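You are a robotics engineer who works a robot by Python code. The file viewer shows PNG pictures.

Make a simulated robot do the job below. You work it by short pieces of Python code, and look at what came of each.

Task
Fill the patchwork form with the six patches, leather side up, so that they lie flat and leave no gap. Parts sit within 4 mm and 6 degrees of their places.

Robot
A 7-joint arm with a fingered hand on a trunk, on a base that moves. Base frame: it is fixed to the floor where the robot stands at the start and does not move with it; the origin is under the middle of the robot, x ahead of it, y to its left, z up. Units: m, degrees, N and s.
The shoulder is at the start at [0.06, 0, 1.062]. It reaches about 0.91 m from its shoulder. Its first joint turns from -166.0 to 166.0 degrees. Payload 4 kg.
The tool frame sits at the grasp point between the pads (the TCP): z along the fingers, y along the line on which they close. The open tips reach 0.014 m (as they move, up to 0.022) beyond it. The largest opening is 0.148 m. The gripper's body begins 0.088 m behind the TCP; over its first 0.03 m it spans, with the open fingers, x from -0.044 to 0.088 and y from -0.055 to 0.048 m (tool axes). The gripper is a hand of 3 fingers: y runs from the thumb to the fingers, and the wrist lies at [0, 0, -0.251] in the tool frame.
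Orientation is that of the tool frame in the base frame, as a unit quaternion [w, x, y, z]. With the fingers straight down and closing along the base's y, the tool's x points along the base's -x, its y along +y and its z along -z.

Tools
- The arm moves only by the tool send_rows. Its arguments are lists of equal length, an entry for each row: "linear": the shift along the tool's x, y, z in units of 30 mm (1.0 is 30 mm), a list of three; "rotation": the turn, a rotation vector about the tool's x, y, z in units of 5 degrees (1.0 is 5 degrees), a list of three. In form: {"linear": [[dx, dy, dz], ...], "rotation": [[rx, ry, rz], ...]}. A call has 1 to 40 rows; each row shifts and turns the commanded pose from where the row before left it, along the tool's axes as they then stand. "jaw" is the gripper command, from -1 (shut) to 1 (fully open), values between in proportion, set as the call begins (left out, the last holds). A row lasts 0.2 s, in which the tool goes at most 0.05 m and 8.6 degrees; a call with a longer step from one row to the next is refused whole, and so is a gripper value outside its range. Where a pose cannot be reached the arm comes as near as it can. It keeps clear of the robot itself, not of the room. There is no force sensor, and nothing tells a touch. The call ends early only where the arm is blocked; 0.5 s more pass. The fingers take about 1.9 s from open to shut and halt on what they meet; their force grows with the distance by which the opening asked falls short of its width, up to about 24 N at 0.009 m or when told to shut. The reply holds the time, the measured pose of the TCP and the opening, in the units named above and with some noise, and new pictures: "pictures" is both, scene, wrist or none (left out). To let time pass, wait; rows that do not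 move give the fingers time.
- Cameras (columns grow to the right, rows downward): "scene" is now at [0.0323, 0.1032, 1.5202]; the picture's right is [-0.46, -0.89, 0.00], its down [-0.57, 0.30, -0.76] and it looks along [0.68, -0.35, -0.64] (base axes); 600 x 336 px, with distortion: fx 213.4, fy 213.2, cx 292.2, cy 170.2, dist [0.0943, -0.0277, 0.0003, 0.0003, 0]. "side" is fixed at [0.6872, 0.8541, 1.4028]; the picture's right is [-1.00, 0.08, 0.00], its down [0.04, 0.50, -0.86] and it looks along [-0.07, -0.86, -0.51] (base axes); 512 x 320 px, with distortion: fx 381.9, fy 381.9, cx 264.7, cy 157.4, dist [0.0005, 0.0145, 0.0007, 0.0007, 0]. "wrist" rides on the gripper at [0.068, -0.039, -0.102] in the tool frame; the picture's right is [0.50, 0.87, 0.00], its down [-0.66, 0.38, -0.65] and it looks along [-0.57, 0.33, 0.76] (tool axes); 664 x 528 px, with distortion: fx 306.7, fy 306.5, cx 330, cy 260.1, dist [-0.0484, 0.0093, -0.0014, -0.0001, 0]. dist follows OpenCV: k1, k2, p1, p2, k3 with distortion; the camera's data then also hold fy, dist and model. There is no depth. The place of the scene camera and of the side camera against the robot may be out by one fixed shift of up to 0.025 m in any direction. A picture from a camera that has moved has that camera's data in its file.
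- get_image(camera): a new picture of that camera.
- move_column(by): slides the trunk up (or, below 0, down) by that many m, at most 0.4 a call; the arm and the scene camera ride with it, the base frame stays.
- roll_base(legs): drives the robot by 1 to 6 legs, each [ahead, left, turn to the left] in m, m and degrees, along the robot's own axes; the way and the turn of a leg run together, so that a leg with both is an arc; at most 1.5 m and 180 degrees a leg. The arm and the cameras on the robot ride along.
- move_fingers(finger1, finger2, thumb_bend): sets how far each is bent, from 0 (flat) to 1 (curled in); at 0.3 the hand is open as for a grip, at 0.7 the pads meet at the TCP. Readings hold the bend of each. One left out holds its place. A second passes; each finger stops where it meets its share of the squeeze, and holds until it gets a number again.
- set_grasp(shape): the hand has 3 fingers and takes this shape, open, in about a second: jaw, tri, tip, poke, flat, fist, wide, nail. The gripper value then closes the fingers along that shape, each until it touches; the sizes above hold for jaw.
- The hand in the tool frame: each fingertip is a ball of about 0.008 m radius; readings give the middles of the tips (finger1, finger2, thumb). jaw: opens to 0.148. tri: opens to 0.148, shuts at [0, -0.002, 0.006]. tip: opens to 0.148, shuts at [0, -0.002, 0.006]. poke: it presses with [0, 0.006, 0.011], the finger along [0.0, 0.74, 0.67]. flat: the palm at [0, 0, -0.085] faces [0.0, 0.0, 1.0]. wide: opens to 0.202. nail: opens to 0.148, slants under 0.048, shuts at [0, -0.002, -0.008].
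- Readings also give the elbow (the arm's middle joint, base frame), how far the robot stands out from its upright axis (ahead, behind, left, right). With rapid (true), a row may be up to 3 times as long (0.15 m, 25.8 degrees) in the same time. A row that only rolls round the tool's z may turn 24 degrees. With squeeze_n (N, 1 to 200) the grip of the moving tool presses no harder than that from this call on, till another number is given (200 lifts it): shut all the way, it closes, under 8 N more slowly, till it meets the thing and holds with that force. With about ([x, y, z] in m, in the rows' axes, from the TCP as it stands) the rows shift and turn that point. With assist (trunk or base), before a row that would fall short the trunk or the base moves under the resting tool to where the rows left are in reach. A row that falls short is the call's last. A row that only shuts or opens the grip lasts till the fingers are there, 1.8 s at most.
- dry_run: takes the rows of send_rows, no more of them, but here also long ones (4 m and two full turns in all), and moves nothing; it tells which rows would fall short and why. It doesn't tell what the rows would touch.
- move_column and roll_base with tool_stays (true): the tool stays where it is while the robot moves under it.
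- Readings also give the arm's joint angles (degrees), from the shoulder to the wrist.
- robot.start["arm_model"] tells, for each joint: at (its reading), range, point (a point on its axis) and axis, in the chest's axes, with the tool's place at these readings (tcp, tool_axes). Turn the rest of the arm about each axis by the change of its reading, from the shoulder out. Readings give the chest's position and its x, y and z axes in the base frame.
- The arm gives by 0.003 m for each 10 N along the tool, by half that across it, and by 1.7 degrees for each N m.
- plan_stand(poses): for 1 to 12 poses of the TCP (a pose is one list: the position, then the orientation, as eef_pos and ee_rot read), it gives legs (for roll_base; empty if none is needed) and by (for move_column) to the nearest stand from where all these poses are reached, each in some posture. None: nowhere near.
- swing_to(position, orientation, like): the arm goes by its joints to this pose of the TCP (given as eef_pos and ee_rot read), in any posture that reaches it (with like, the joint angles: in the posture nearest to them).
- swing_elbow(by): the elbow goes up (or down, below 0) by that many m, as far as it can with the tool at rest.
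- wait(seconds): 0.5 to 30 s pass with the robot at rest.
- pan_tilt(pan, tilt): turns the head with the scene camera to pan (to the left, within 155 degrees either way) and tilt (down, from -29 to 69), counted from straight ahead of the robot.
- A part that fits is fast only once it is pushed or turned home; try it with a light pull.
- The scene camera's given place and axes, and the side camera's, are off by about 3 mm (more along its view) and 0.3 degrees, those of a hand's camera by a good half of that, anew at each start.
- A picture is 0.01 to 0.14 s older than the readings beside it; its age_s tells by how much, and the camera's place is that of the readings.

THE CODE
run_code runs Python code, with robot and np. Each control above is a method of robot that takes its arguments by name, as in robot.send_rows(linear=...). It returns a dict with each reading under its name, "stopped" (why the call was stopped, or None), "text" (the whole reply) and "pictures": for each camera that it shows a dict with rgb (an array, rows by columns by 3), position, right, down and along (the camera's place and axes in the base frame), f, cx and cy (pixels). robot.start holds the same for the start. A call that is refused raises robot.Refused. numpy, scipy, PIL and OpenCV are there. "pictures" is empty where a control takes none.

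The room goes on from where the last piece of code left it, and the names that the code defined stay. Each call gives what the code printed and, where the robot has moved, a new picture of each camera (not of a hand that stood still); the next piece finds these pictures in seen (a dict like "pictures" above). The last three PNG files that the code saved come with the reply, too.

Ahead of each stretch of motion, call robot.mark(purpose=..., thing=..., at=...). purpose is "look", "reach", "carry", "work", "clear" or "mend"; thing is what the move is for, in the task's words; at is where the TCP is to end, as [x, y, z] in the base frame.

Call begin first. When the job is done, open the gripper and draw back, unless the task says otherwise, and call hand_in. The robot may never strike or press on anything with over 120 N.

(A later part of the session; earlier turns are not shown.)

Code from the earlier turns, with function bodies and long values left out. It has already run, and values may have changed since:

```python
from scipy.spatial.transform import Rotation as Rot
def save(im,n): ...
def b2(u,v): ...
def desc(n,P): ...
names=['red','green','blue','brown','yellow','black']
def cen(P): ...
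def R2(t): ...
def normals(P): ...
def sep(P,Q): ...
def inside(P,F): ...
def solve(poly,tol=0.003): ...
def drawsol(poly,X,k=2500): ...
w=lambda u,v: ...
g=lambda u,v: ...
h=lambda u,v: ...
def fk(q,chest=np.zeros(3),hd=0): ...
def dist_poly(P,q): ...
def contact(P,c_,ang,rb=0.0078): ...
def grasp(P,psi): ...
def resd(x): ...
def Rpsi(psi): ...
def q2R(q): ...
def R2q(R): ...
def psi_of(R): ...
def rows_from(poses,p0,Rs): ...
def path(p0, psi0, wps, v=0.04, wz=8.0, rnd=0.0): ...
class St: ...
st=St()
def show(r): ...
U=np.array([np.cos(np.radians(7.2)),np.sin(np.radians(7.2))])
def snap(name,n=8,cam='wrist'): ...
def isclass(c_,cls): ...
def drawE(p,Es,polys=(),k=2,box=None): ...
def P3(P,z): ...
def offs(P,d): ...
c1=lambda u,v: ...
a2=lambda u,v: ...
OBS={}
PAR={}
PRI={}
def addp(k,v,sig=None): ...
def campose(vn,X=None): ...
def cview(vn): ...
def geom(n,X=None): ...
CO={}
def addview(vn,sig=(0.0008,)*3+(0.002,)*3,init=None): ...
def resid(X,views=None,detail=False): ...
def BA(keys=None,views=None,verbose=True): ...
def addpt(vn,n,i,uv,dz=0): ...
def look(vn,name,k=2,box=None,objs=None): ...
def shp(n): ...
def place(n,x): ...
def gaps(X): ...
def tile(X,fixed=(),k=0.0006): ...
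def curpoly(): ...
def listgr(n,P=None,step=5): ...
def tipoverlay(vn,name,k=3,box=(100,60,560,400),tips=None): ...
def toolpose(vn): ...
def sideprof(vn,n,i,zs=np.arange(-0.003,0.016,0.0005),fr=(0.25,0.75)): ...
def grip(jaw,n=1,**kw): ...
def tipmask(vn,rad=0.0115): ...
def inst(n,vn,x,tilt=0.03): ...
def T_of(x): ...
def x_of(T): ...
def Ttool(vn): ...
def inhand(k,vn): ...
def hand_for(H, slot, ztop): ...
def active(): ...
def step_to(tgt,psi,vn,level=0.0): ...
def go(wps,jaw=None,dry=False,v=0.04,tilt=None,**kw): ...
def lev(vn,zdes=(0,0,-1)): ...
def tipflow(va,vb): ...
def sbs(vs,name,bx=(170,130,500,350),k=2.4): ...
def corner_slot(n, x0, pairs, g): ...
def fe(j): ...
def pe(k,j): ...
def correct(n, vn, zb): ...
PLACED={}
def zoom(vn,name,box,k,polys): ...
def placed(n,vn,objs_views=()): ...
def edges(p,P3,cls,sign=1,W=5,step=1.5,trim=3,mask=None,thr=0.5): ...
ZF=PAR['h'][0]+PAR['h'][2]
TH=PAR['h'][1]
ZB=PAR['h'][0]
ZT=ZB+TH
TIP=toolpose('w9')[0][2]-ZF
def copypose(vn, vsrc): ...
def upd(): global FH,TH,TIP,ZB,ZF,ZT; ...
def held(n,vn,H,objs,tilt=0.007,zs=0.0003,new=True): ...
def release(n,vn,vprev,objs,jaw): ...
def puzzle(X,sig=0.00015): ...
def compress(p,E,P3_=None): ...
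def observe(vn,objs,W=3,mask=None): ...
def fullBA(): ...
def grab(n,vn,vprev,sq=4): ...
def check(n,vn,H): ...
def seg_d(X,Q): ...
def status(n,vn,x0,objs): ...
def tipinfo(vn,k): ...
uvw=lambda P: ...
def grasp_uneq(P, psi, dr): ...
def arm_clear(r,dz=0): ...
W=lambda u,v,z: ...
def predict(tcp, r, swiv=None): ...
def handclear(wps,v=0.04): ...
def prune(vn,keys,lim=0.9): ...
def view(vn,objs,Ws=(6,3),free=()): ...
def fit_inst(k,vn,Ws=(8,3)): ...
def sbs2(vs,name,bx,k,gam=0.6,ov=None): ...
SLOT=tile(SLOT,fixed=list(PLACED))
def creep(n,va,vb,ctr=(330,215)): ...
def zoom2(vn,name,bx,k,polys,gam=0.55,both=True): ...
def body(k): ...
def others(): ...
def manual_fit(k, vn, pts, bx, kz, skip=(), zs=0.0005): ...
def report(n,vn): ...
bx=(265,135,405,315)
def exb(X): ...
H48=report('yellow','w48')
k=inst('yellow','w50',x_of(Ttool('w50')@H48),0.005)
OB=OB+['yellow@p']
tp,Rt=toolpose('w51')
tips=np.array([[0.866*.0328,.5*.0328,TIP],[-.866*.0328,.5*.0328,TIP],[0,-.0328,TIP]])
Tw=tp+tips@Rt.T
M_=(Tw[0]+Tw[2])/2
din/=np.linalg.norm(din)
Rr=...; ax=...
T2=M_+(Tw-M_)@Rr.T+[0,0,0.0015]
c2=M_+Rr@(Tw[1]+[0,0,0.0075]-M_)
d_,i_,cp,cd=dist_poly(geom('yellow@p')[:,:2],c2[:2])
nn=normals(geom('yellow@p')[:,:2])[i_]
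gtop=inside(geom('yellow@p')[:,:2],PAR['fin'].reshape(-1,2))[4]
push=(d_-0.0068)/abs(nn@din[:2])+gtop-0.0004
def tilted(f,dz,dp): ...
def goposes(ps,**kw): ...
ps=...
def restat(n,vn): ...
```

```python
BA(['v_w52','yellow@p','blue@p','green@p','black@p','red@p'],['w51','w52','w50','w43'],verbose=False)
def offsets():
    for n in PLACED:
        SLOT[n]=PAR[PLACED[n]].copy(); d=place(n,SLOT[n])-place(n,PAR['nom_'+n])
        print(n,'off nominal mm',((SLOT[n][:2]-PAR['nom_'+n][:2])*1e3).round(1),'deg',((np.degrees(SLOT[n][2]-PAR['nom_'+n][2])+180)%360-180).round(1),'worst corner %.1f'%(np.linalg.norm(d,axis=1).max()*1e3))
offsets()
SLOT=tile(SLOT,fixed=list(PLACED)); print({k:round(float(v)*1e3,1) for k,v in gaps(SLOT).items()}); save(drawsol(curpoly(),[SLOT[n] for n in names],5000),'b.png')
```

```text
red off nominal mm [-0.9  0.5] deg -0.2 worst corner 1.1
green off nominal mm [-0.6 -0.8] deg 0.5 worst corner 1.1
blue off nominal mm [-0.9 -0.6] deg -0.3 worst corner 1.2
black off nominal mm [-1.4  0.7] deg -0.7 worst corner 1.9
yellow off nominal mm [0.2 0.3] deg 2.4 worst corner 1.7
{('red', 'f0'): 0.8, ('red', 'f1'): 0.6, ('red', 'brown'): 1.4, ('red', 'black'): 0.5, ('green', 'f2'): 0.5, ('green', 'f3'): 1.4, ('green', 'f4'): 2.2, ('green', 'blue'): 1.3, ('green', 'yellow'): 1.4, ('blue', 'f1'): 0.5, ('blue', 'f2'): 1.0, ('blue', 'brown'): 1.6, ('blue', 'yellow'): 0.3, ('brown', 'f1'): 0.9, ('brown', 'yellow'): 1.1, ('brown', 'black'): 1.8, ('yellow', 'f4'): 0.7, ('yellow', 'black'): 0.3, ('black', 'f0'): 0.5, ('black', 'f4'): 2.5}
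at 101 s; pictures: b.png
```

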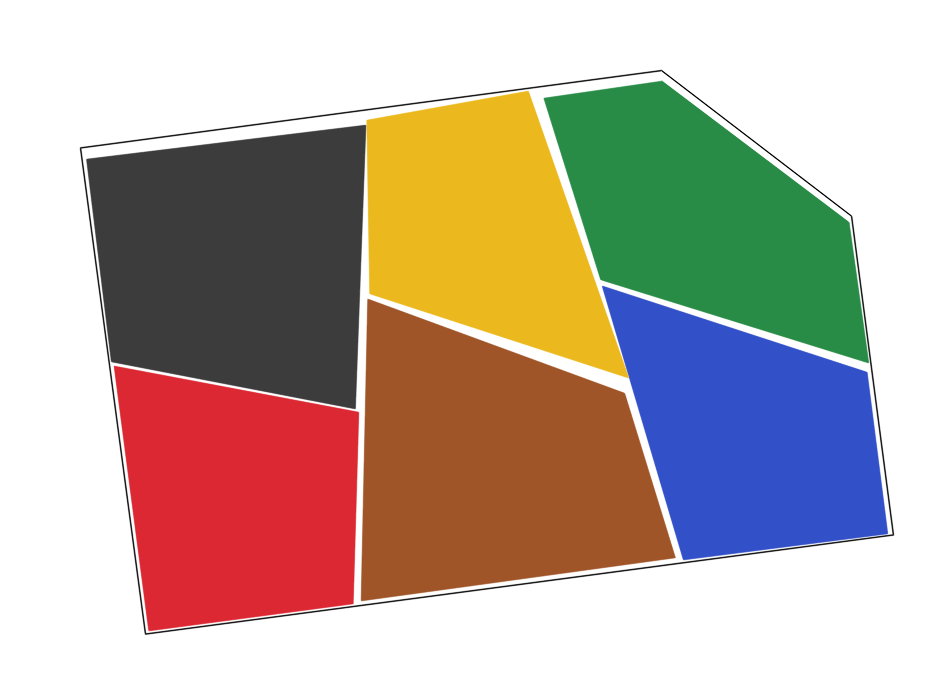

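```python
r=goposes([(st.p+din*0.0007,st.R),(st.p+din*0.0016,st.R)])
restat('yellow','w53'); zoom2('w53','a.png',(265,120,405,300),5,others())
```

```text
t 101.7 stop None pos [0.6067, -0.0368, 0.8841] psi 155.08 z [ 0.1572  0.0184 -0.9874] gap 0.0527 bend [0.56, 0.56, 0.56] 
  q [33.2, 34.4, -12.4, 120.2, 35.2, 23.0, 46.9] base [0.1958, 0.1829, 7.2] chest [0.1919, 0.185, 1.1488] elbow [0.4452, 0.0888, 1.4053]
  dropped ('w53', 'fin', 0) 2.8
w53 tool [ 0.6063 -0.0374  0.8849] psi 155.12 z [ 0.1567  0.0168 -0.9875] rms 0.23 sd [0.13 0.18 0.12]
yellow moved mm [0.4 0.1] -0.5 frame [53.4 38.3 48.8 19.3  0.4] {'red': 23.7, 'green': 1.5, 'blue': 0.6, 'black': 0.4} [(0, 0.2), (0, 0.1), (1, 0.0), (1, -0.1), (2, 0.0), (2, 0.0), (3, -0.2), (3, 0.1)]
at 102 s; pictures: scene, wrist, side, a.png
```

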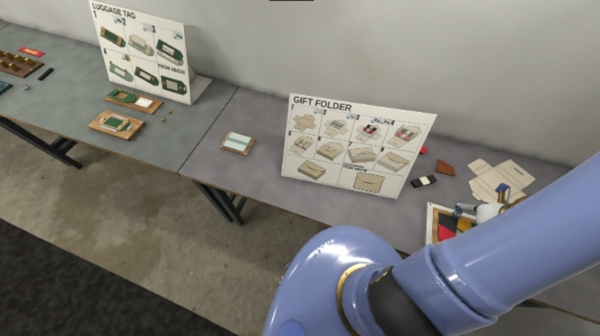

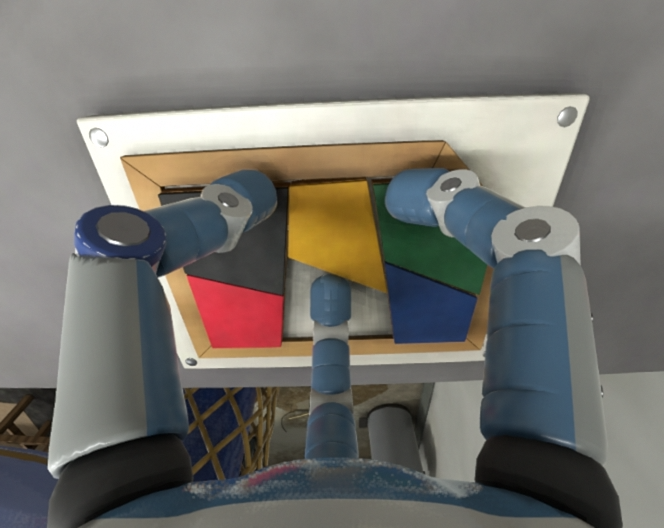

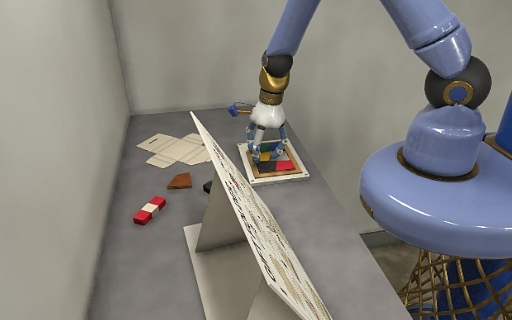

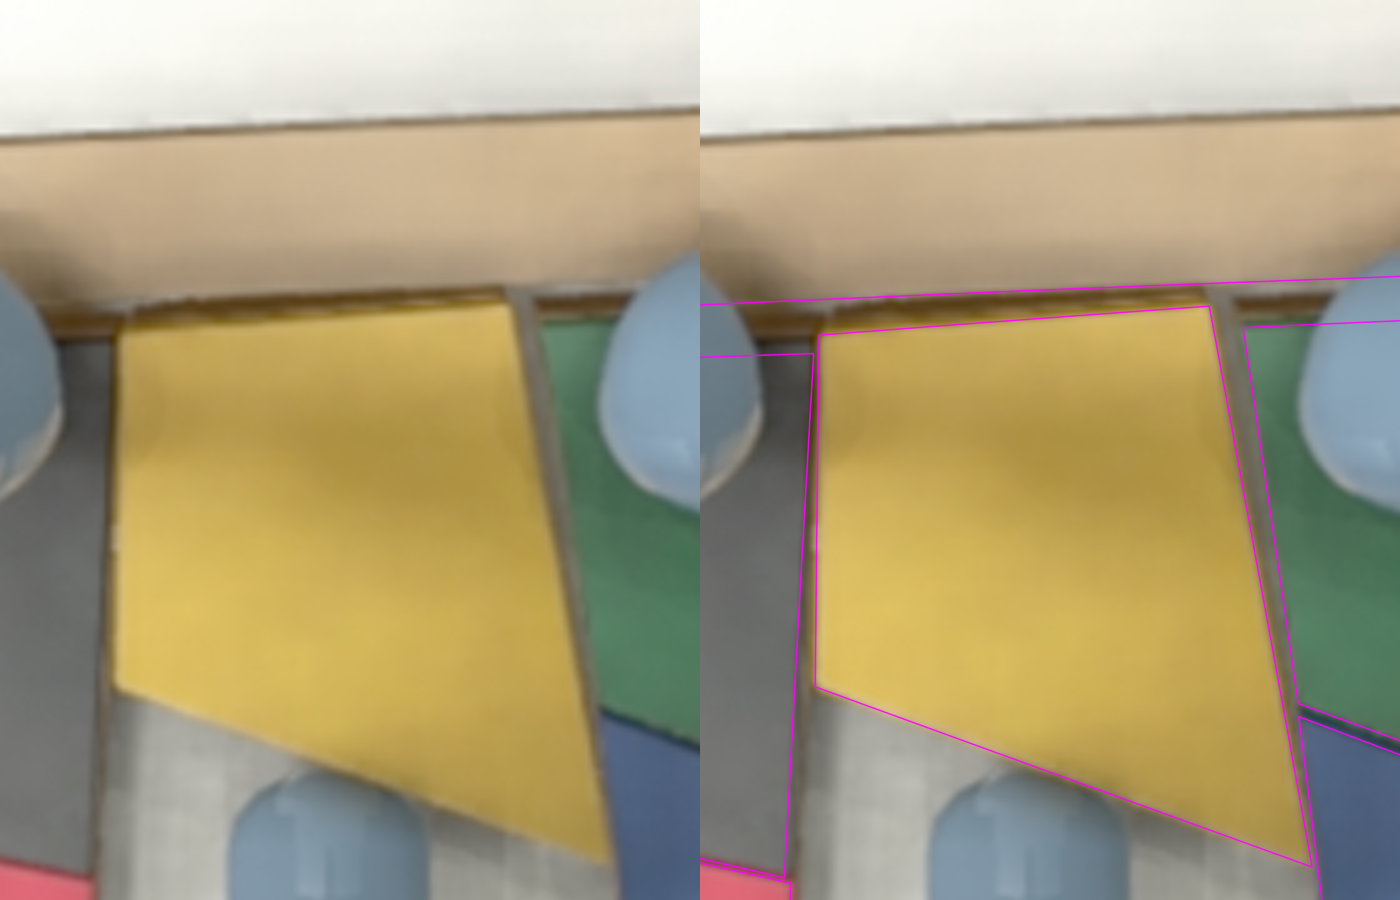

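```python
listgr('brown',step=3)
PSIB=-180; cB,cs,_=grasp(PAR['brown'].reshape(-1,2),PSIB); print(cB,[(round(k[0]*1e3,1),round(k[1]),round(k[2]*1e3),k[3]) for k in cs])
wps=[(st.p+np.r_[-0.002*U,0.018],st.psi,0.014),(st.p+[0.05,0.015,0.04],st.psi+6,0.03),(np.r_[cB,0.912]+[-0.03,-0.01,0],PSIB-3),(np.r_[cB,0.888],PSIB,0.02)]
a_,b_=handclear(wps); rr=go(wps,dry=True,tilt=[0,0,0])
if 'every row is in reach' in rr['text'] and a_>0.03:
    robot.mark(purpose="reach",thing="brown patch",at=[float(cB[0]),float(cB[1]),0.866])
    r=go(wps,jaw=-0.18,tilt=[0,0,0])
    view('w54',['brown'],(7,3)); look('w54','a.png',2)
```

```text
36 [3.3 2.2] r 33.5 mis [4, 25, 36] corner [26, 15, 3] edge [0, 3, 2]
   39 [2.7 2.1] r 32.9 mis [1, 22, 33] corner [28, 18, 4] edge [0, 3, 2]
   42 [2.2 1.9] r 32.4 mis [-2, 19, 30] corner [29, 20, 6] edge [0, 3, 2]
   45 [1.7 1.8] r 32.0 mis [-5, 16, 27] corner [31, 22, 7] edge [0, 3, 2]
   48 [1.2 1.7] r 31.7 mis [-8, 13, 24] corner [31, 25, 9] edge [0, 3, 2]
   51 [0.7 1.6] r 31.4 mis [-11, 10, 21] corner [29, 27, 10] edge [0, 3, 2]
   54 [0.2 1.5] r 31.3 mis [-14, 7, 18] corner [27, 29, 11] edge [0, 3, 2]
   57 [-0.2  1.3] r 31.2 mis [-17, 4, 15] corner [26, 29, 13] edge [0, 3, 2]
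   60 [-0.7  1.2] r 31.3 mis [-20, 1, 12] corner [24, 27, 14] edge [0, 3, 2]
   63 [-1.2  1.1] r 31.4 mis [-23, -2, 9] corner [23, 25, 15] edge [0, 3, 2]
   66 [-1.7  1. ] r 31.6 mis [-26, -5, 6] corner [21, 23, 17] edge [0, 3, 2]
   69 [-2.1  0.9] r 31.9 mis [-29, -8, 3] corner [19, 21, 18] edge [0, 3, 2]
   72 [-2.6  0.8] r 32.3 mis [-32, -11, 0] corner [18, 19, 19] edge [0, 3, 2]
   75 [-3.2  0.6] r 32.8 mis [-35, -14, -3] corner [16, 16, 21] edge [0, 3, 2]
   78 [-3.7  0.5] r 33.4 mis [-38, -17, -6] corner [14, 14, 22] edge [0, 3, 2]
   81 [-4.2  0.4] r 34.1 mis [-41, -20, -9] corner [12, 12, 24] edge [0, 3, 2]
   84 [-4.8  0.2] r 34.9 mis [-44, -23, -12] corner [10, 9, 26] edge [0, 3, 2]
   87 [-5.4  0.1] r 35.9 mis [-47, -26, -15] corner [8, 6, 27] edge [0, 3, 2]
   90 [-6.1 -0.1] r 37.1 mis [-50, -29, -18] corner [6, 3, 26] edge [0, 3, 2]
[0.81261569 0.04060797] [(31.3, 12, 14, 2), (31.3, -20, 24, 0), (31.3, 1, 27, 3)]
poster [0.145 0.145 0.142 0.134 0.124 0.117 0.118 0.123 0.126 0.13  0.132] 
wall [0.267 0.266 0.251 0.225 0.193 0.157 0.121 0.093 0.074 0.064 0.061] 
forearm [0.216 0.219 0.217 0.205 0.185 0.16  0.137 0.119 0.105 0.096 0.093]
11 every row is in reach
fingertips at the last pose, as now bent (base frame): [[0.842, 0.025, 0.882], [0.784, 0.025, 0.881], [0.813, 0.076, 0.881]]
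t 104.3 stop None pos [0.8142, 0.0418, 0.8853] psi 179.77 z [-0.002  0.    -1.   ] gap 0.0614 bend [0.54, 0.54, 0.53] 
  q [12.1, 58.2, -18.1, 70.2, 18.8, 54.6, 64.4] base [0.1958, 0.1829, 7.2] chest [0.192, 0.185, 1.1488] elbow [0.5537, 0.1545, 1.2961]
  rows 11 tips [[0.0335, 0.0193, 0.0055], [-0.0331, 0.0183, 0.0058], [0.0, -0.0394, 0.0063]]
w54 tool [0.8134 0.0415 0.8855] psi 179.81 z [-4.3e-03  1.0e-04 -1.0e+00] rms 0.10 sd [0.35 0.29 0.35]
at 104 s; pictures: scene, wrist, side, a.png
```

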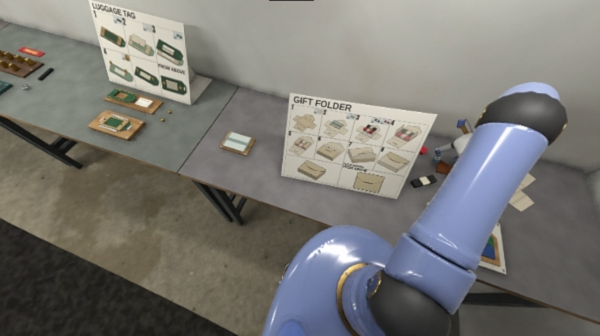

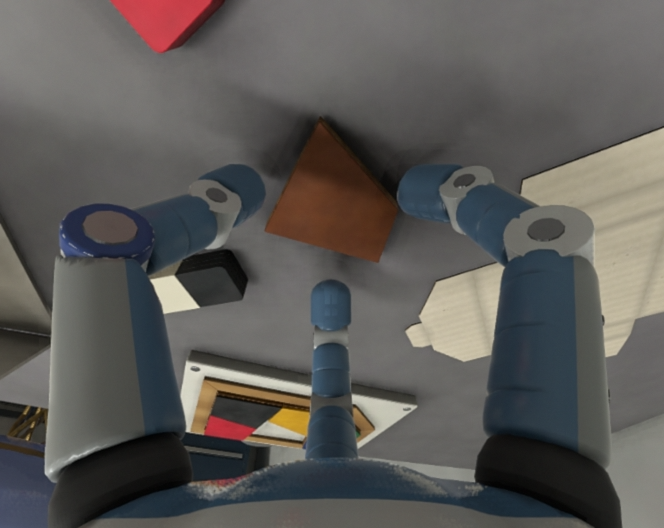

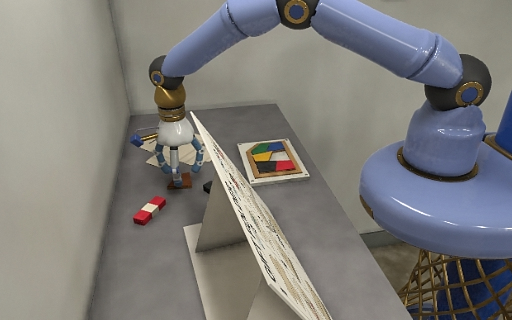

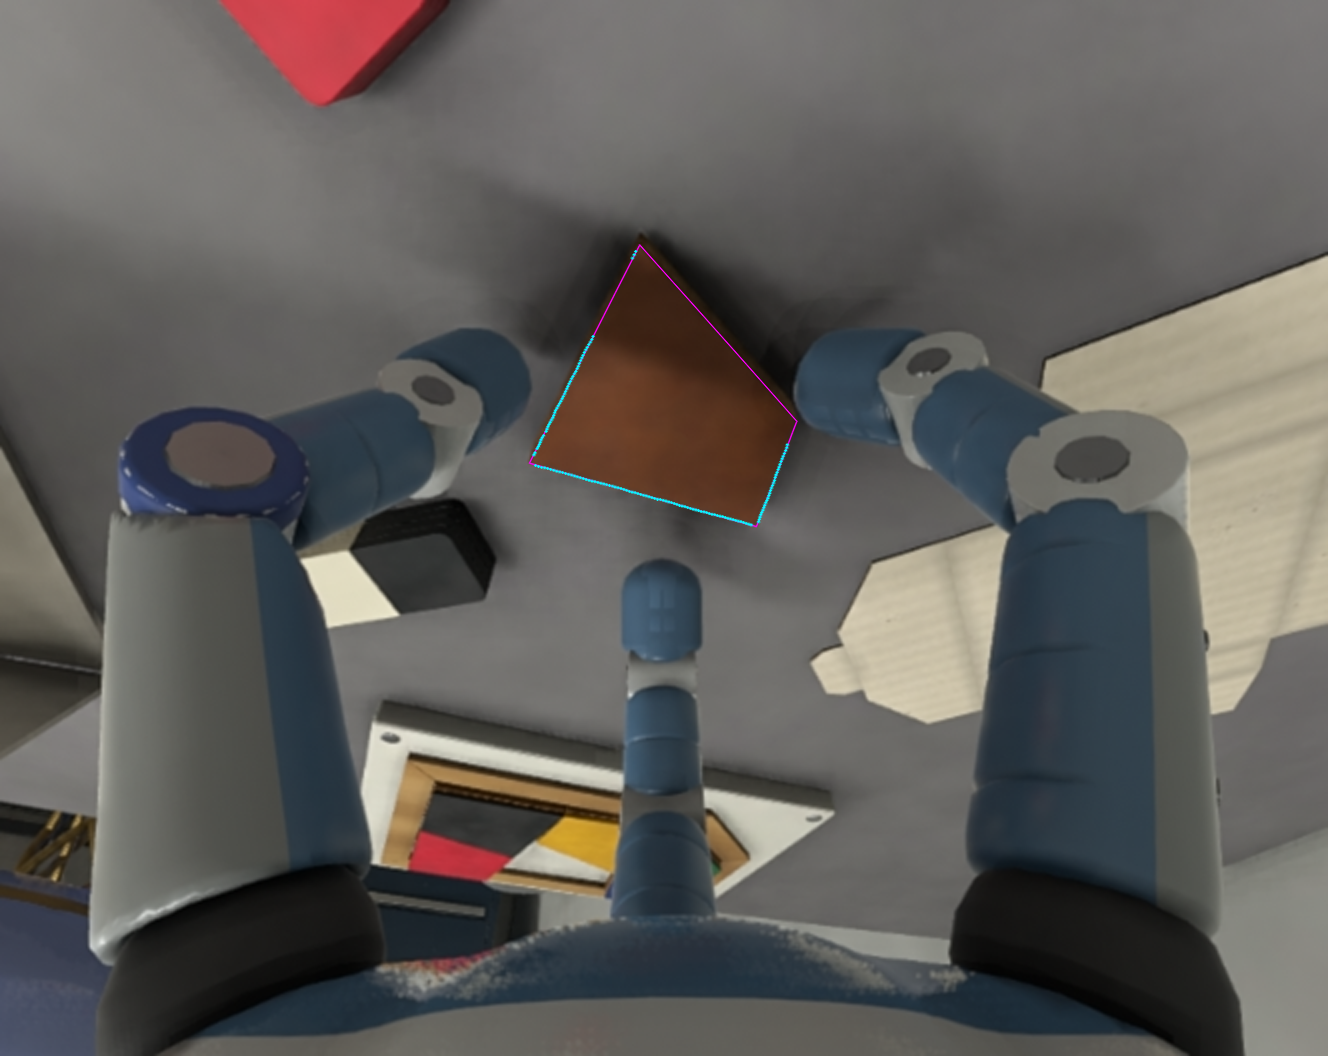

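```python
_isclass=isclass
def isclass(c_,cls):
    if cls=='brown':
        r,g,b=c_; m=r+g+b+1e-6; return r/m>0.46 and b<0.9*g and g/r<0.68 and m>70
    return _isclass(c_,cls)
observe('w54',['brown','fout'],3,tipmask('w54')); BA(['v_w54'],['w54']); prune('w54',['v_w54']); print(toolpose('w54')[0],{i:len(v) for i,v in OBS['w54','brown'].items()})
PSIB=-182; cB,cs,_=grasp(PAR['brown'].reshape(-1,2),PSIB)
tgt=np.r_[cB,ZB+TIP+0.0003]
r=go([step_to(tgt,PSIB,'w54')],v=0.014,tilt=lev('w54')*0.7+st.tilt*0.3)
view('w55',['brown','fout'],(4,3)); e=(toolpose('w55')[0]-tgt)*1e3; print('err',e.round(2),tipflow('w54','w55'))
if -0.8<e[2]<0.9 and np.linalg.norm(e[:2])<1.8 and not r['stopped']:
    H=grab('brown','w56','w55',3); PRI['brown@w56'][1][3]=0.0001; fit_inst('brown@w56','w56',(3,)); H=inhand('brown@w56','w56'); CO['w56','brown@w56']=[]
    robot.mark(purpose="carry",thing="brown patch",at=[float(SLOT['brown'][0]),float(SLOT['brown'][1]),0.886])
    r=go([(st.p+[0,0,0.012],st.psi,0.009),(st.p+[-0.006,-0.006,0.036],st.psi,0.02)])
    H57=check('brown','w57',H); creep('brown','w56','w57'); sbs(['w56','w57'],'a.png',(240,120,440,310),4)
```

```text
rms px 0.18 big []
[0.81348786 0.04142924 0.88556667] {0: 78, 1: 37, 2: 77, 3: 62}
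t 105.4 stop None pos [0.8128, 0.0416, 0.8654] psi 178.62 z [-0.002  0.    -1.   ] gap 0.0614 bend [0.54, 0.54, 0.53] 
  q [12.2, 59.8, -17.9, 70.6, 19.6, 52.6, 65.1] base [0.1958, 0.1829, 7.2] chest [0.192, 0.185, 1.1488] elbow [0.5591, 0.1515, 1.2869]
  rows 4 tips [[0.0335, 0.0193, 0.0055], [-0.0331, 0.0183, 0.0058], [0.0, -0.0394, 0.0063]]
w55 tool [0.8117 0.0407 0.8668] psi 178.40 z [-3.0e-04  1.8e-03 -1.0e+00] rms 0.15 sd [0.15 0.22 0.26]
err [-1.24  0.04  0.82] [[-0.0, -0.029999999329447746], [0.03999999910593033, -0.05999999865889549], [-0.1599999964237213, -0.05999999865889549]]
t 106.7 stop None pos [0.8129, 0.0422, 0.8665] psi 178.05 z [ 0. -0. -1.] gap 0.0461 bend [0.57, 0.59, 0.58] 
  q [12.2, 59.7, -18.0, 70.6, 19.7, 52.7, 65.5] base [0.1958, 0.1829, 7.2] chest [0.1919, 0.185, 1.1488] elbow [0.5564, 0.1547, 1.2883]
  tips [[0.028, 0.016, 0.0051], [-0.0253, 0.0147, 0.0045], [0.0002, -0.0297, 0.0053]]
brown@w56 {0: 59, 1: 38, 2: 50, 3: 30} res [(0, -0.0), (0, -0.2), (1, -0.4), (1, 0.0), (2, -0.1), (2, -0.3), (3, -0.2), (3, -0.3)]
moved [ 0.4 -0.4 14.3 -0.7  4.1 -2. ]
  in hand: xy mm [-2.04  1.72] yaw -177.58 top below TCP mm 7.56 tilt deg [-0.13  0.12]
brown@w56 {0: 59, 1: 38, 2: 50, 3: 30} res [(0, -0.1), (0, -0.4), (1, -0.6), (1, -0.1), (2, -0.3), (2, -0.5), (3, -0.5), (3, -0.4)]
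  in hand: xy mm [-2.31  1.53] yaw -177.70 top below TCP mm 7.03 tilt deg [-0.24  0.27]
t 108.2 stop None pos [0.8066, 0.0361, 0.9031] psi 178.05 z [ 0. -0. -1.] gap 0.0288 bend [0.62, 0.63, 0.62] 
  q [12.3, 55.4, -18.8, 72.4, 18.9, 55.2, 64.9] base [0.1958, 0.1829, 7.2] chest [0.192, 0.185, 1.1488] elbow [0.5477, 0.1516, 1.3122]
  rows 5 tips [[0.0194, 0.0111, 0.0065], [-0.0178, 0.0099, 0.0057], [0.0008, -0.0221, 0.0061]]
brown@w57 {} res []
  in hand: xy mm [-2.31  1.53] yaw -177.70 top below TCP mm 7.03 tilt deg [-0.24  0.27]
   tips [[-36.83000183105469, 14.65999984741211], None, None]
at 109 s; pictures: scene, wrist, side, a.png
```

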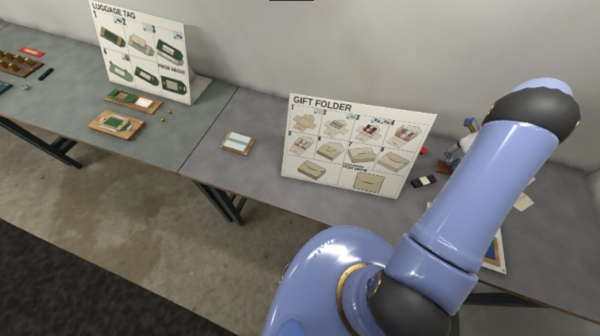

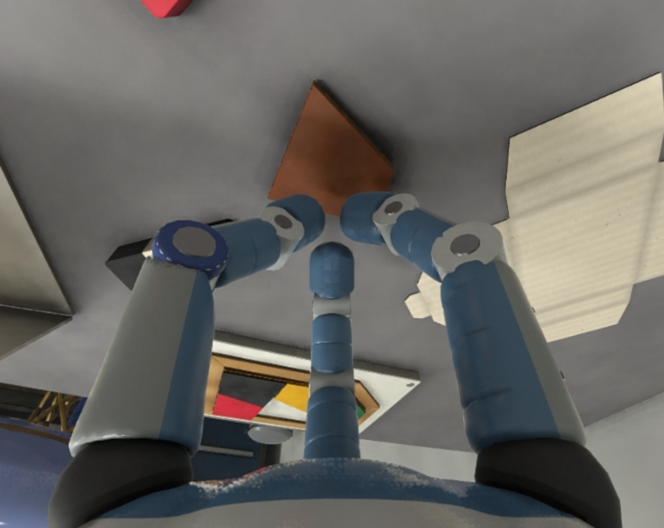

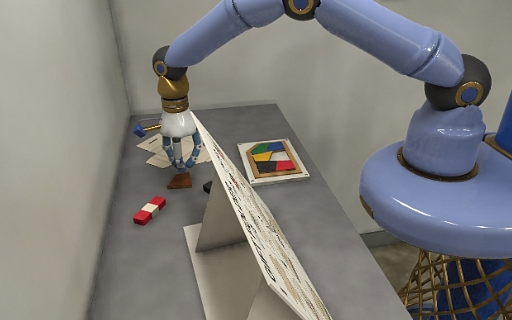

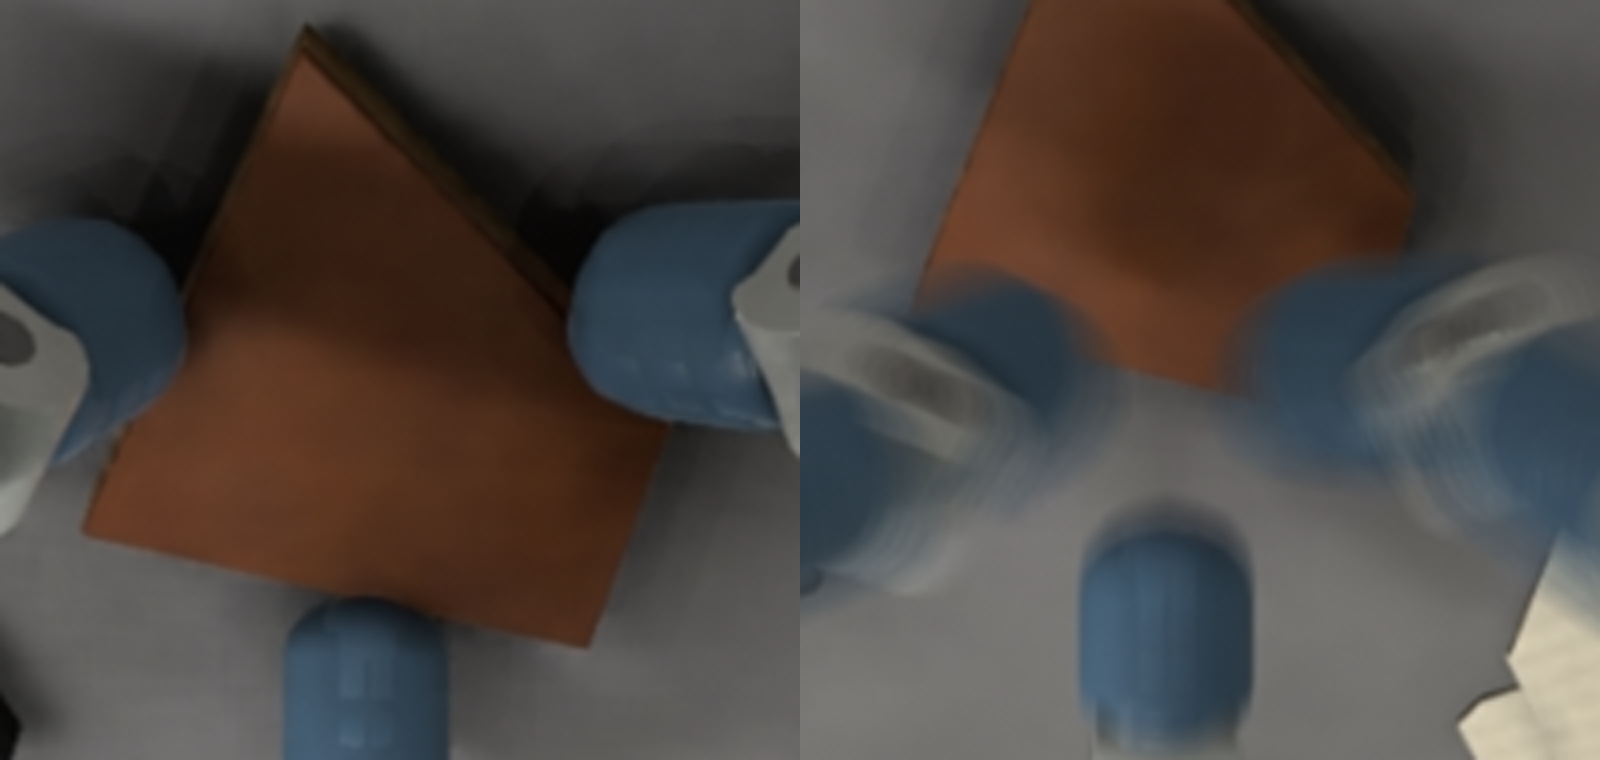

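```python
for kk in [('w57','brown@w57')]: OBS.pop(kk);CO.pop(kk)
view('w57',['fout','plate'],(5,3))
k=inst('brown','w57',np.r_[cen(PAR['brown'].reshape(-1,2)),0,ZT,0,0],0.002); PRI[k][1][3]=0.0002; fit_inst(k,'w57',(12,8,4,3)); print(((PAR[k]-PRI[k][0])*1e3).round(1)); look('w57','a.png',3,(200,50,460,300),objs=[k])
Pb=geom(k)[:,:2]; PSIB=-182+np.degrees(PAR[k][2]); cB,cs,_=grasp(Pb,PSIB); print(cB,PSIB,toolpose('w57')[0],st.p)
```

```text
w57 tool [0.8065 0.0351 0.9043] psi 178.03 z [-0.0019  0.0016 -1.    ] rms 0.17 sd [0.57 0.61 0.54]
brown@w57 {2: 78, 3: 39} res [(2, -0.3), (2, 0.3), (3, 0.2), (3, -0.2)]
[ 1.6 -0.3  8.6 -0.   0.1 -0.1]
[0.81454121 0.04036726] -181.50507482282057 [0.80645447 0.03512719 0.90430969] [0.80605923 0.03386278 0.90442659]
at 109 s; pictures: a.png
```

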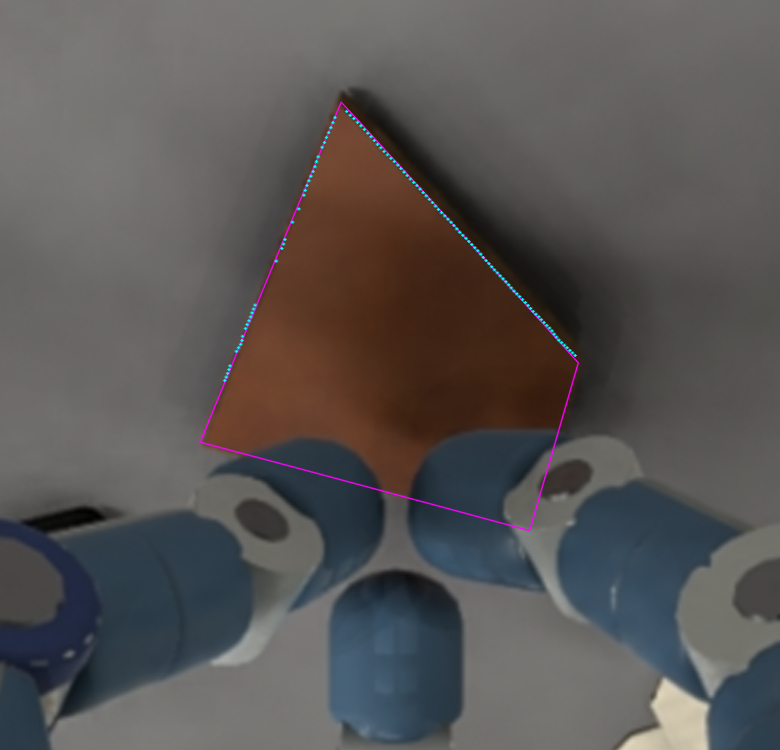

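```python
robot.mark(purpose="mend",thing="brown patch",at=[float(cB[0]),float(cB[1]),0.8655])
xb=PAR['brown@w57'].copy(); CO['w57','brown@w57']=[]
P1,ps1=step_to(np.r_[cB,0.882],PSIB,'w57')
r=go([(P1,ps1)],v=0.007,jaw=-0.18)
addp('brown@t',xb,[0.02,0.02,0.2,0.0001,0.001,0.001])
def view_t(vn):
    view(vn,['fout','plate'],(5,3)); m=tipmask(vn)
    for W_ in(6,3): observe(vn,['brown@t'],W_,m); BA(['v_'+vn,'brown@t'],[vn],verbose=False)
    print(vn,toolpose(vn)[0].round(4),PAR['brown@t'].round(4),[(l[2],round(float(x),1)) for x,l in zip(*resid(PAR,[vn],True)) if l[1]=='brown@t'])
view_t('w58')
Pb=geom('brown@t')[:,:2]; cB,cs,_=grasp(Pb,PSIB); tgt=np.r_[cB,ZB+TIP-0.0007]
r=go([step_to(tgt,PSIB,'w58')],v=0.012)
view_t('w59'); Pb=geom('brown@t')[:,:2]; cB,cs,_=grasp(Pb,PSIB); e=(toolpose('w59')[0]-np.r_[cB,ZB+TIP])*1e3; print('err',e.round(2),tipflow('w58','w59'))
```

```text
t 110.6 stop None pos [0.815, 0.0402, 0.8809] psi 178.51 z [-0.002  0.002 -1.   ] gap 0.0604 bend [0.54, 0.54, 0.54] 
  q [12.2, 58.8, -18.2, 69.7, 19.2, 54.5, 65.3] base [0.1958, 0.1829, 7.2] chest [0.192, 0.1851, 1.1488] elbow [0.5577, 0.1533, 1.2932]
  rows 6 tips [[0.0325, 0.0196, 0.0065], [-0.0323, 0.0192, 0.0069], [0.0004, -0.0376, 0.0065]]
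w58 tool [0.8145 0.0398 0.8814] psi 178.44 z [-0.0027  0.0015 -1.    ] rms 0.21 sd [0.53 0.56 0.52]
w58 [0.8146 0.0398 0.8814] [ 8.145e-01  3.790e-02  2.510e-02  8.599e-01  1.000e-04 -1.000e-04] [(0, -0.0), (0, -0.1), (1, 0.1), (1, 0.0), (2, 0.0), (2, -0.5), (3, 0.1), (3, 0.0)]
t 111.6 stop None pos [0.8149, 0.0396, 0.8643] psi 178.51 z [-0.002  0.002 -1.   ] gap 0.0605 bend [0.54, 0.54, 0.54] 
  q [12.5, 60.5, -17.9, 69.3, 19.5, 53.1, 65.2] base [0.1958, 0.1829, 7.2] chest [0.1919, 0.185, 1.1489] elbow [0.5635, 0.1531, 1.2831]
  rows 4 tips [[0.0325, 0.0196, 0.0065], [-0.0323, 0.0192, 0.0069], [0.0004, -0.0376, 0.0065]]
w59 tool [0.8142 0.0388 0.8653] psi 178.41 z [-2.3e-03  8.0e-04 -1.0e+00] rms 0.11 sd [1.08 0.94 0.69]
w59 [0.8146 0.0391 0.8656] [ 8.143e-01  3.780e-02  2.290e-02  8.599e-01  1.000e-04 -1.000e-04] [(0, 0.0), (0, -0.1), (1, -0.1), (1, 0.1), (2, 0.0), (2, -0.2), (3, 0.1), (3, -0.1)]
err [ 0.62 -0.03 -0.13] [[-0.019999999552965164, 0.07999999821186066], [-0.05999999865889549, 0.03999999910593033], [-0.07999999821186066, -0.029999999329447746]]
at 112 s; pictures: scene, wrist, side
```

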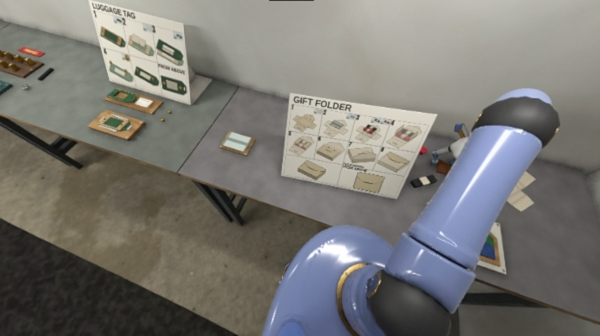

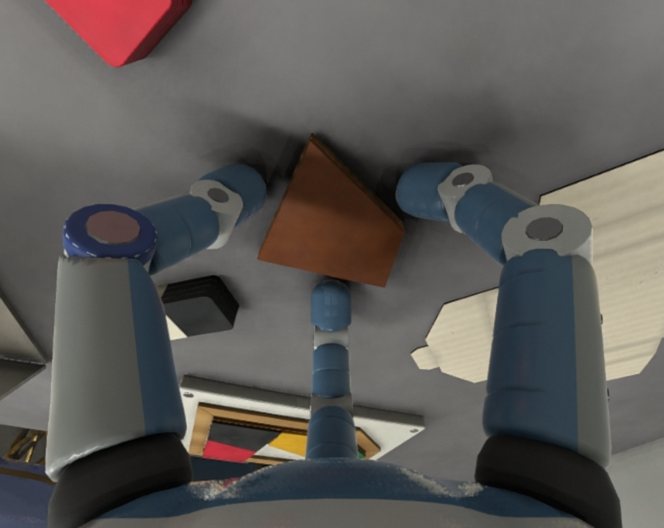

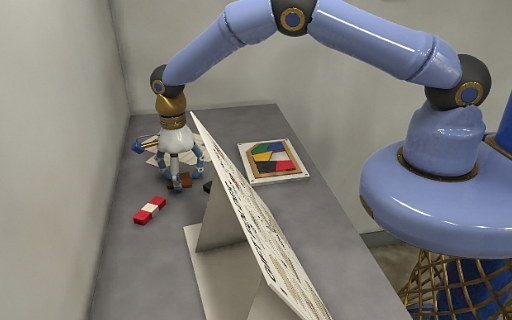

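```python
robot.mark(purpose="mend",thing="brown patch",at=[float(x) for x in st.p])
H=grab('brown','w60','w59',4)
PRI['brown@w60'][1][3]=0.0001; fit_inst('brown@w60','w60'); H=inhand('brown@w60','w60')
print(PAR['brown@w60'],PAR['brown@t'])
```

```text
t 112.7 stop None pos [0.8148, 0.0396, 0.8643] psi 178.51 z [-0.002  0.002 -1.   ] gap 0.0447 bend [0.57, 0.57, 0.59] 
  q [12.4, 60.5, -17.9, 69.3, 19.5, 53.1, 65.2] base [0.1958, 0.1829, 7.2] chest [0.1918, 0.185, 1.1489] elbow [0.5635, 0.1531, 1.2831]
  tips [[0.0275, 0.0162, 0.0065], [-0.0271, 0.0149, 0.0065], [0.0, -0.0291, 0.0058]]
brown@w60 {0: 54, 1: 39, 2: 51, 3: 29} res [(0, 0.1), (0, -0.1), (1, -0.2), (1, 0.1), (2, -0.0), (2, -0.1), (3, 0.1), (3, -0.2)]
moved [ 1.7 -3.1 31.  -0.2  2.3 -0.2]
  in hand: xy mm [-0.45  2.87] yaw -176.63 top below TCP mm 5.87 tilt deg [-0.08  0.11]
brown@w60 {0: 54, 1: 39, 2: 51, 3: 28} res [(0, 0.0), (0, -0.2), (1, -0.3), (1, 0.1), (2, -0.1), (2, -0.2), (3, 0.0), (3, -0.3)]
  in hand: xy mm [-0.54  2.82] yaw -176.66 top below TCP mm 5.71 tilt deg [-0.13  0.16]
[ 0.81508707  0.03629135  0.03046149  0.85985329  0.00319326 -0.00096179] [ 8.14311430e-01  3.78060454e-02  2.29079688e-02  8.59891633e-01
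  1.41773850e-04 -7.91286726e-05]
at 113 s; pictures: scene, wrist, side
```

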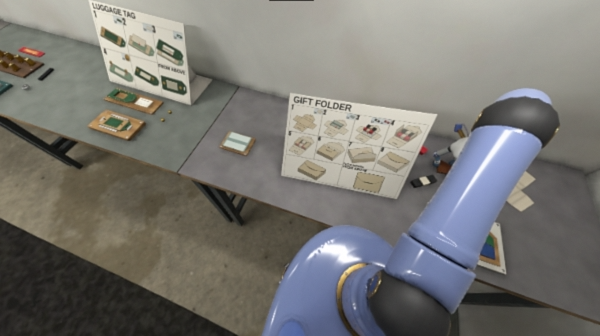

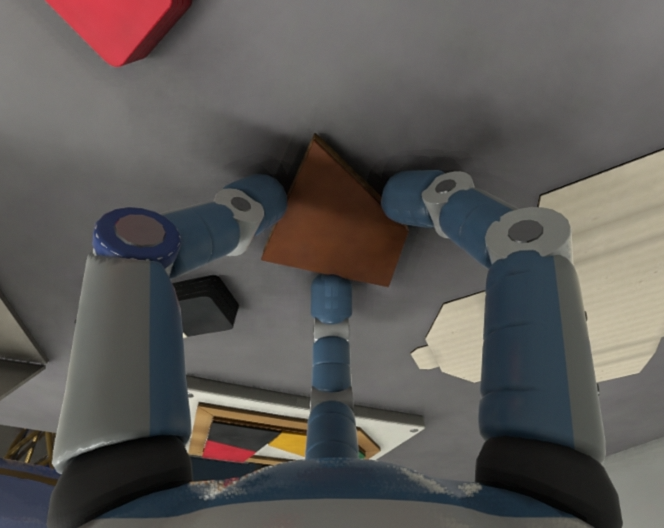

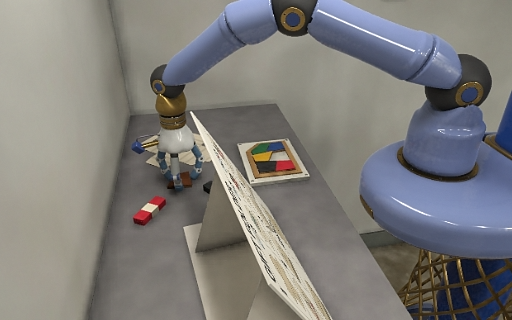

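```python
offsets()
print('old slot',SLOT['brown'])
def bg(x):
    Q=place('brown',x); return (inside(Q,PAR['fin'].reshape(-1,2))*1e3).round(1),{m:round(float(sep(Q,geom(q)[:,:2]))*1e3,2) for m,q in PLACED.items()}
print(bg(SLOT['brown']))
S2=tile(SLOT,fixed=list(PLACED)); print(S2['brown'],bg(S2['brown']),PAR['nom_brown'])
robot.mark(purpose="carry",thing="brown patch",at=[float(S2['brown'][0]),float(S2['brown'][1]),0.877])
r=go([(st.p+[0,0,0.04],st.psi,0.012)])
H2=check('brown','w61',H); creep('brown','w60','w61')
```

```text
red off nominal mm [-0.9  0.5] deg -0.2 worst corner 1.1
green off nominal mm [-0.6 -0.8] deg 0.5 worst corner 1.1
blue off nominal mm [-0.9 -0.6] deg -0.3 worst corner 1.2
black off nominal mm [-1.4  0.7] deg -0.7 worst corner 1.9
yellow off nominal mm [0.6 0.4] deg 2.0 worst corner 1.7
old slot [ 0.55416403 -0.0426738  -0.04022342]
(array([43.7,  0.9, 43.9, 55.8, 37.5]), {'red': 1.43, 'green': 19.84, 'blue': 1.59, 'black': 1.78, 'yellow': 1.59})
[ 0.5543168  -0.04272157 -0.04383777] (array([43.7,  1.2, 43.9, 55.7, 37.3]), {'red': 1.51, 'green': 19.71, 'blue': 1.6, 'black': 1.94, 'yellow': 1.31}) [ 0.55460514 -0.04279967 -0.04330036]
t 114.4 stop None pos [0.8146, 0.0392, 0.9044] psi 178.51 z [-0.002  0.002 -1.   ] gap 0.0443 bend [0.58, 0.58, 0.59] 
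  q [12.0, 56.4, -18.7, 70.0, 18.7, 56.6, 65.5] base [0.1958, 0.1829, 7.2] chest [0.1919, 0.185, 1.1488] elbow [0.5477, 0.1535, 1.3038]
  rows 6 tips [[0.0275, 0.0162, 0.0065], [-0.0271, 0.0149, 0.0065], [0.0, -0.0291, 0.0058]]
brown@w61 {0: 53, 1: 39, 2: 33, 3: 28} res [(0, 0.0), (0, -0.1), (1, 0.1), (1, 0.3), (2, -0.2), (2, -0.5), (3, 0.9), (3, -0.1)]
  in hand: xy mm [-0.9   2.44] yaw -176.59 top below TCP mm 4.87 tilt deg [0.07 0.4 ]
   0 outward px [0.28 0.61] [323. 273.]
   1 outward px [0.49 0.89] [397. 261.]
   2 outward px [-0.46 -0.15] [349. 175.]
   3 outward px [0.86 1.46] [286. 203.]
   tips [[-0.5199999809265137, 0.2800000011920929], [-0.23000000417232513, -0.11999999731779099], [1.5399999618530273, 0.8500000238418579]]
at 114 s; pictures: scene, wrist, side
```

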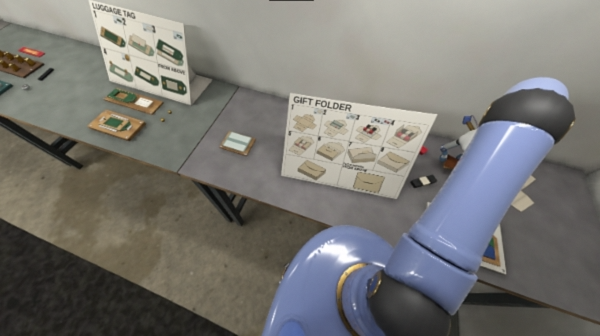

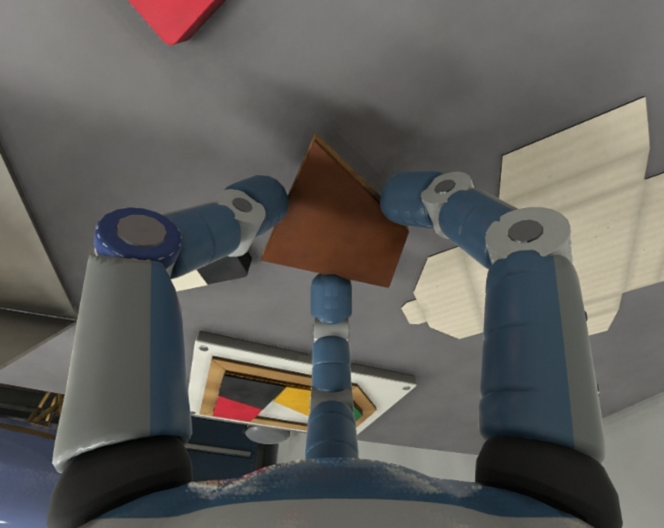

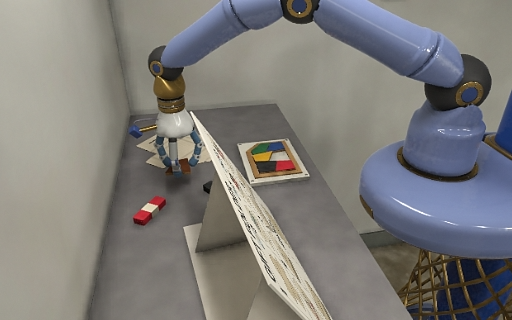

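```python
zoom2('w61','z.png',(240,115,430,305),5,body('brown@w61'))
print((place('brown',S2['brown'])*1e3).round(1))
SLOT['brown']=S2['brown'].copy()
hand_for.near=-183; pp,ps=hand_for(H2,SLOT['brown'],ZF+TH+0.017); print(pp,ps,st.p,st.psi,st.tilt)
```

```text
[[527.5 -16.3]
 [535.9 -79. ]
 [568.8 -69. ]
 [587.9 -17.9]]
[ 0.55367147 -0.04020295  0.89325568] -185.92373044413077 [0.81386783 0.03857452 0.9056895 ] -181.24550995602925 [-0.00089314 -0.00245403  0.        ]
at 114 s; pictures: z.png
```

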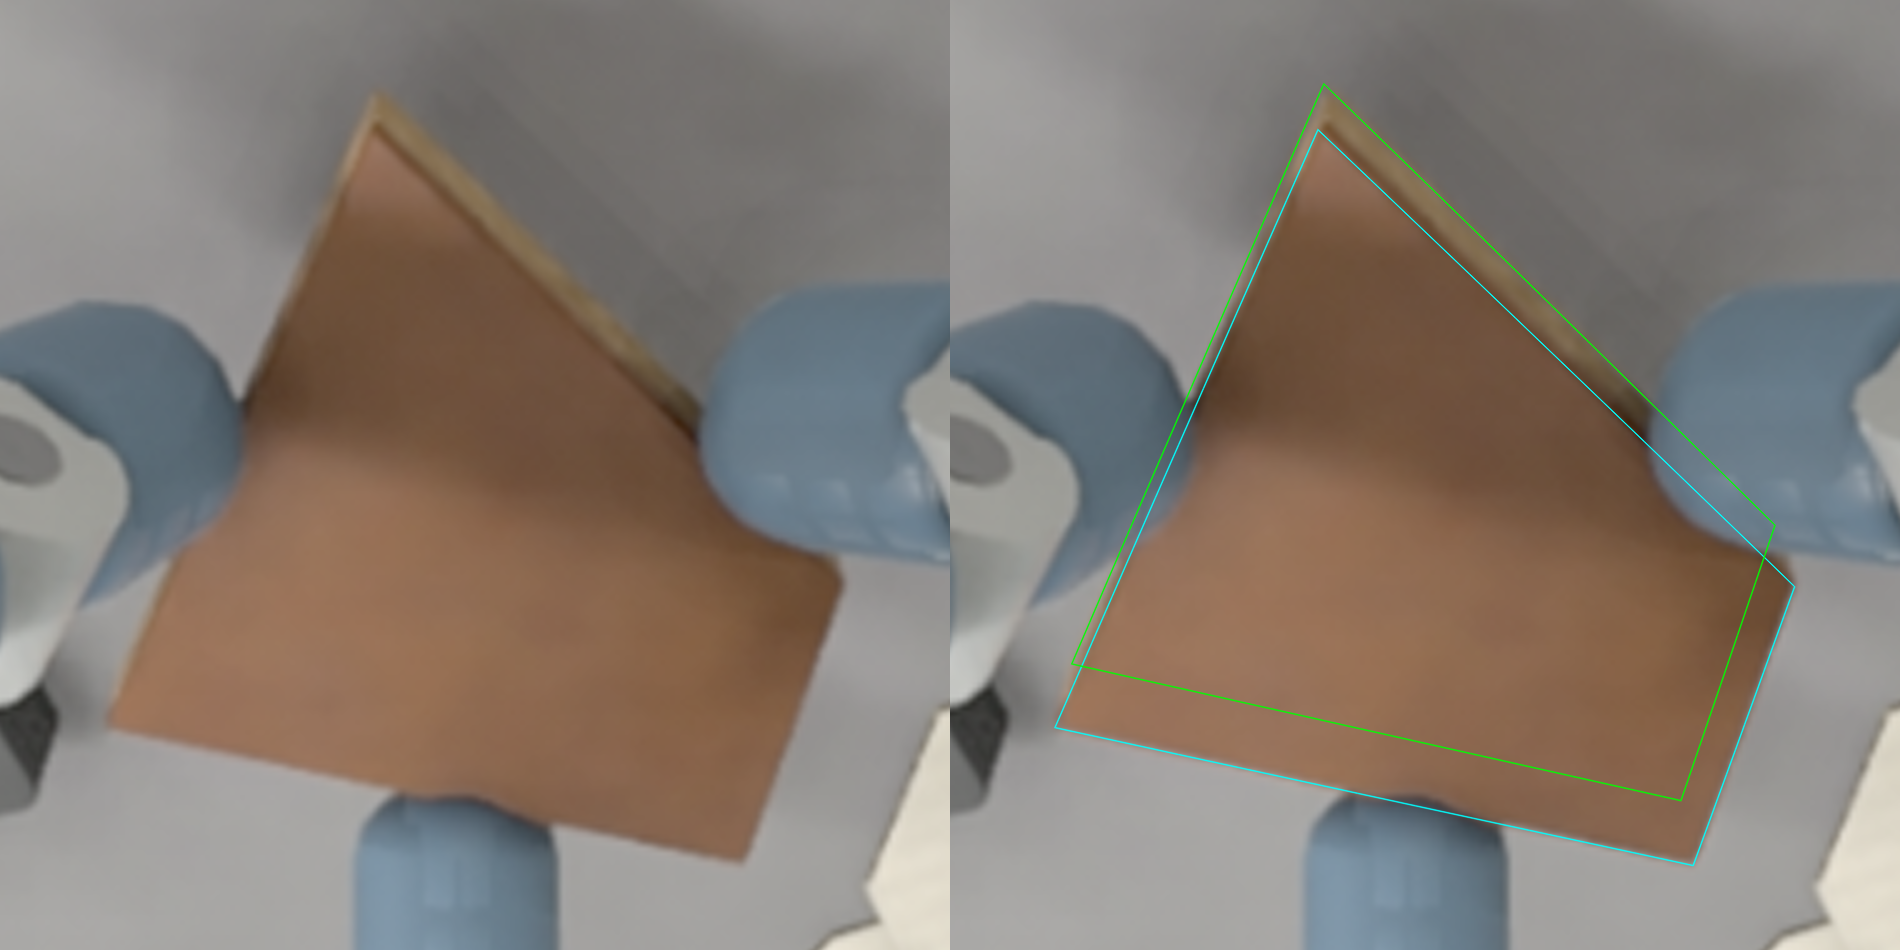

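```python
hand_for.near=-183; pp,ps=hand_for(H,SLOT['brown'],ZF+TH+0.015); print(pp,ps)
mid=np.array([0.69,-0.005,0.912])
wps=[(mid,-184,0.03),(pp+[0.02,0.005,0.008],ps,0.03),(pp,ps,0.015)]
handclear(wps,0.03); go(wps,dry=True,v=0.03)
```

```text
[ 0.5540719  -0.03986276  0.89209315] -185.8503440191327
poster [0.13  0.126 0.121 0.114 0.111 0.112 0.116 0.123 0.133 0.144 0.153 0.157
 0.158] 
wall [0.065 0.082 0.109 0.135 0.162 0.189 0.216 0.243 0.27  0.294 0.312 0.321
 0.324] 
forearm [0.107 0.114 0.127 0.14  0.155 0.171 0.186 0.202 0.217 0.231 0.24  0.244
 0.245]
13 every row is in reach
fingertips at the last pose, as now bent (base frame): [[0.58, -0.057, 0.885], [0.526, -0.051, 0.885], [0.558, -0.009, 0.885]]
at 114 s; pictures: scene, wrist, side
```

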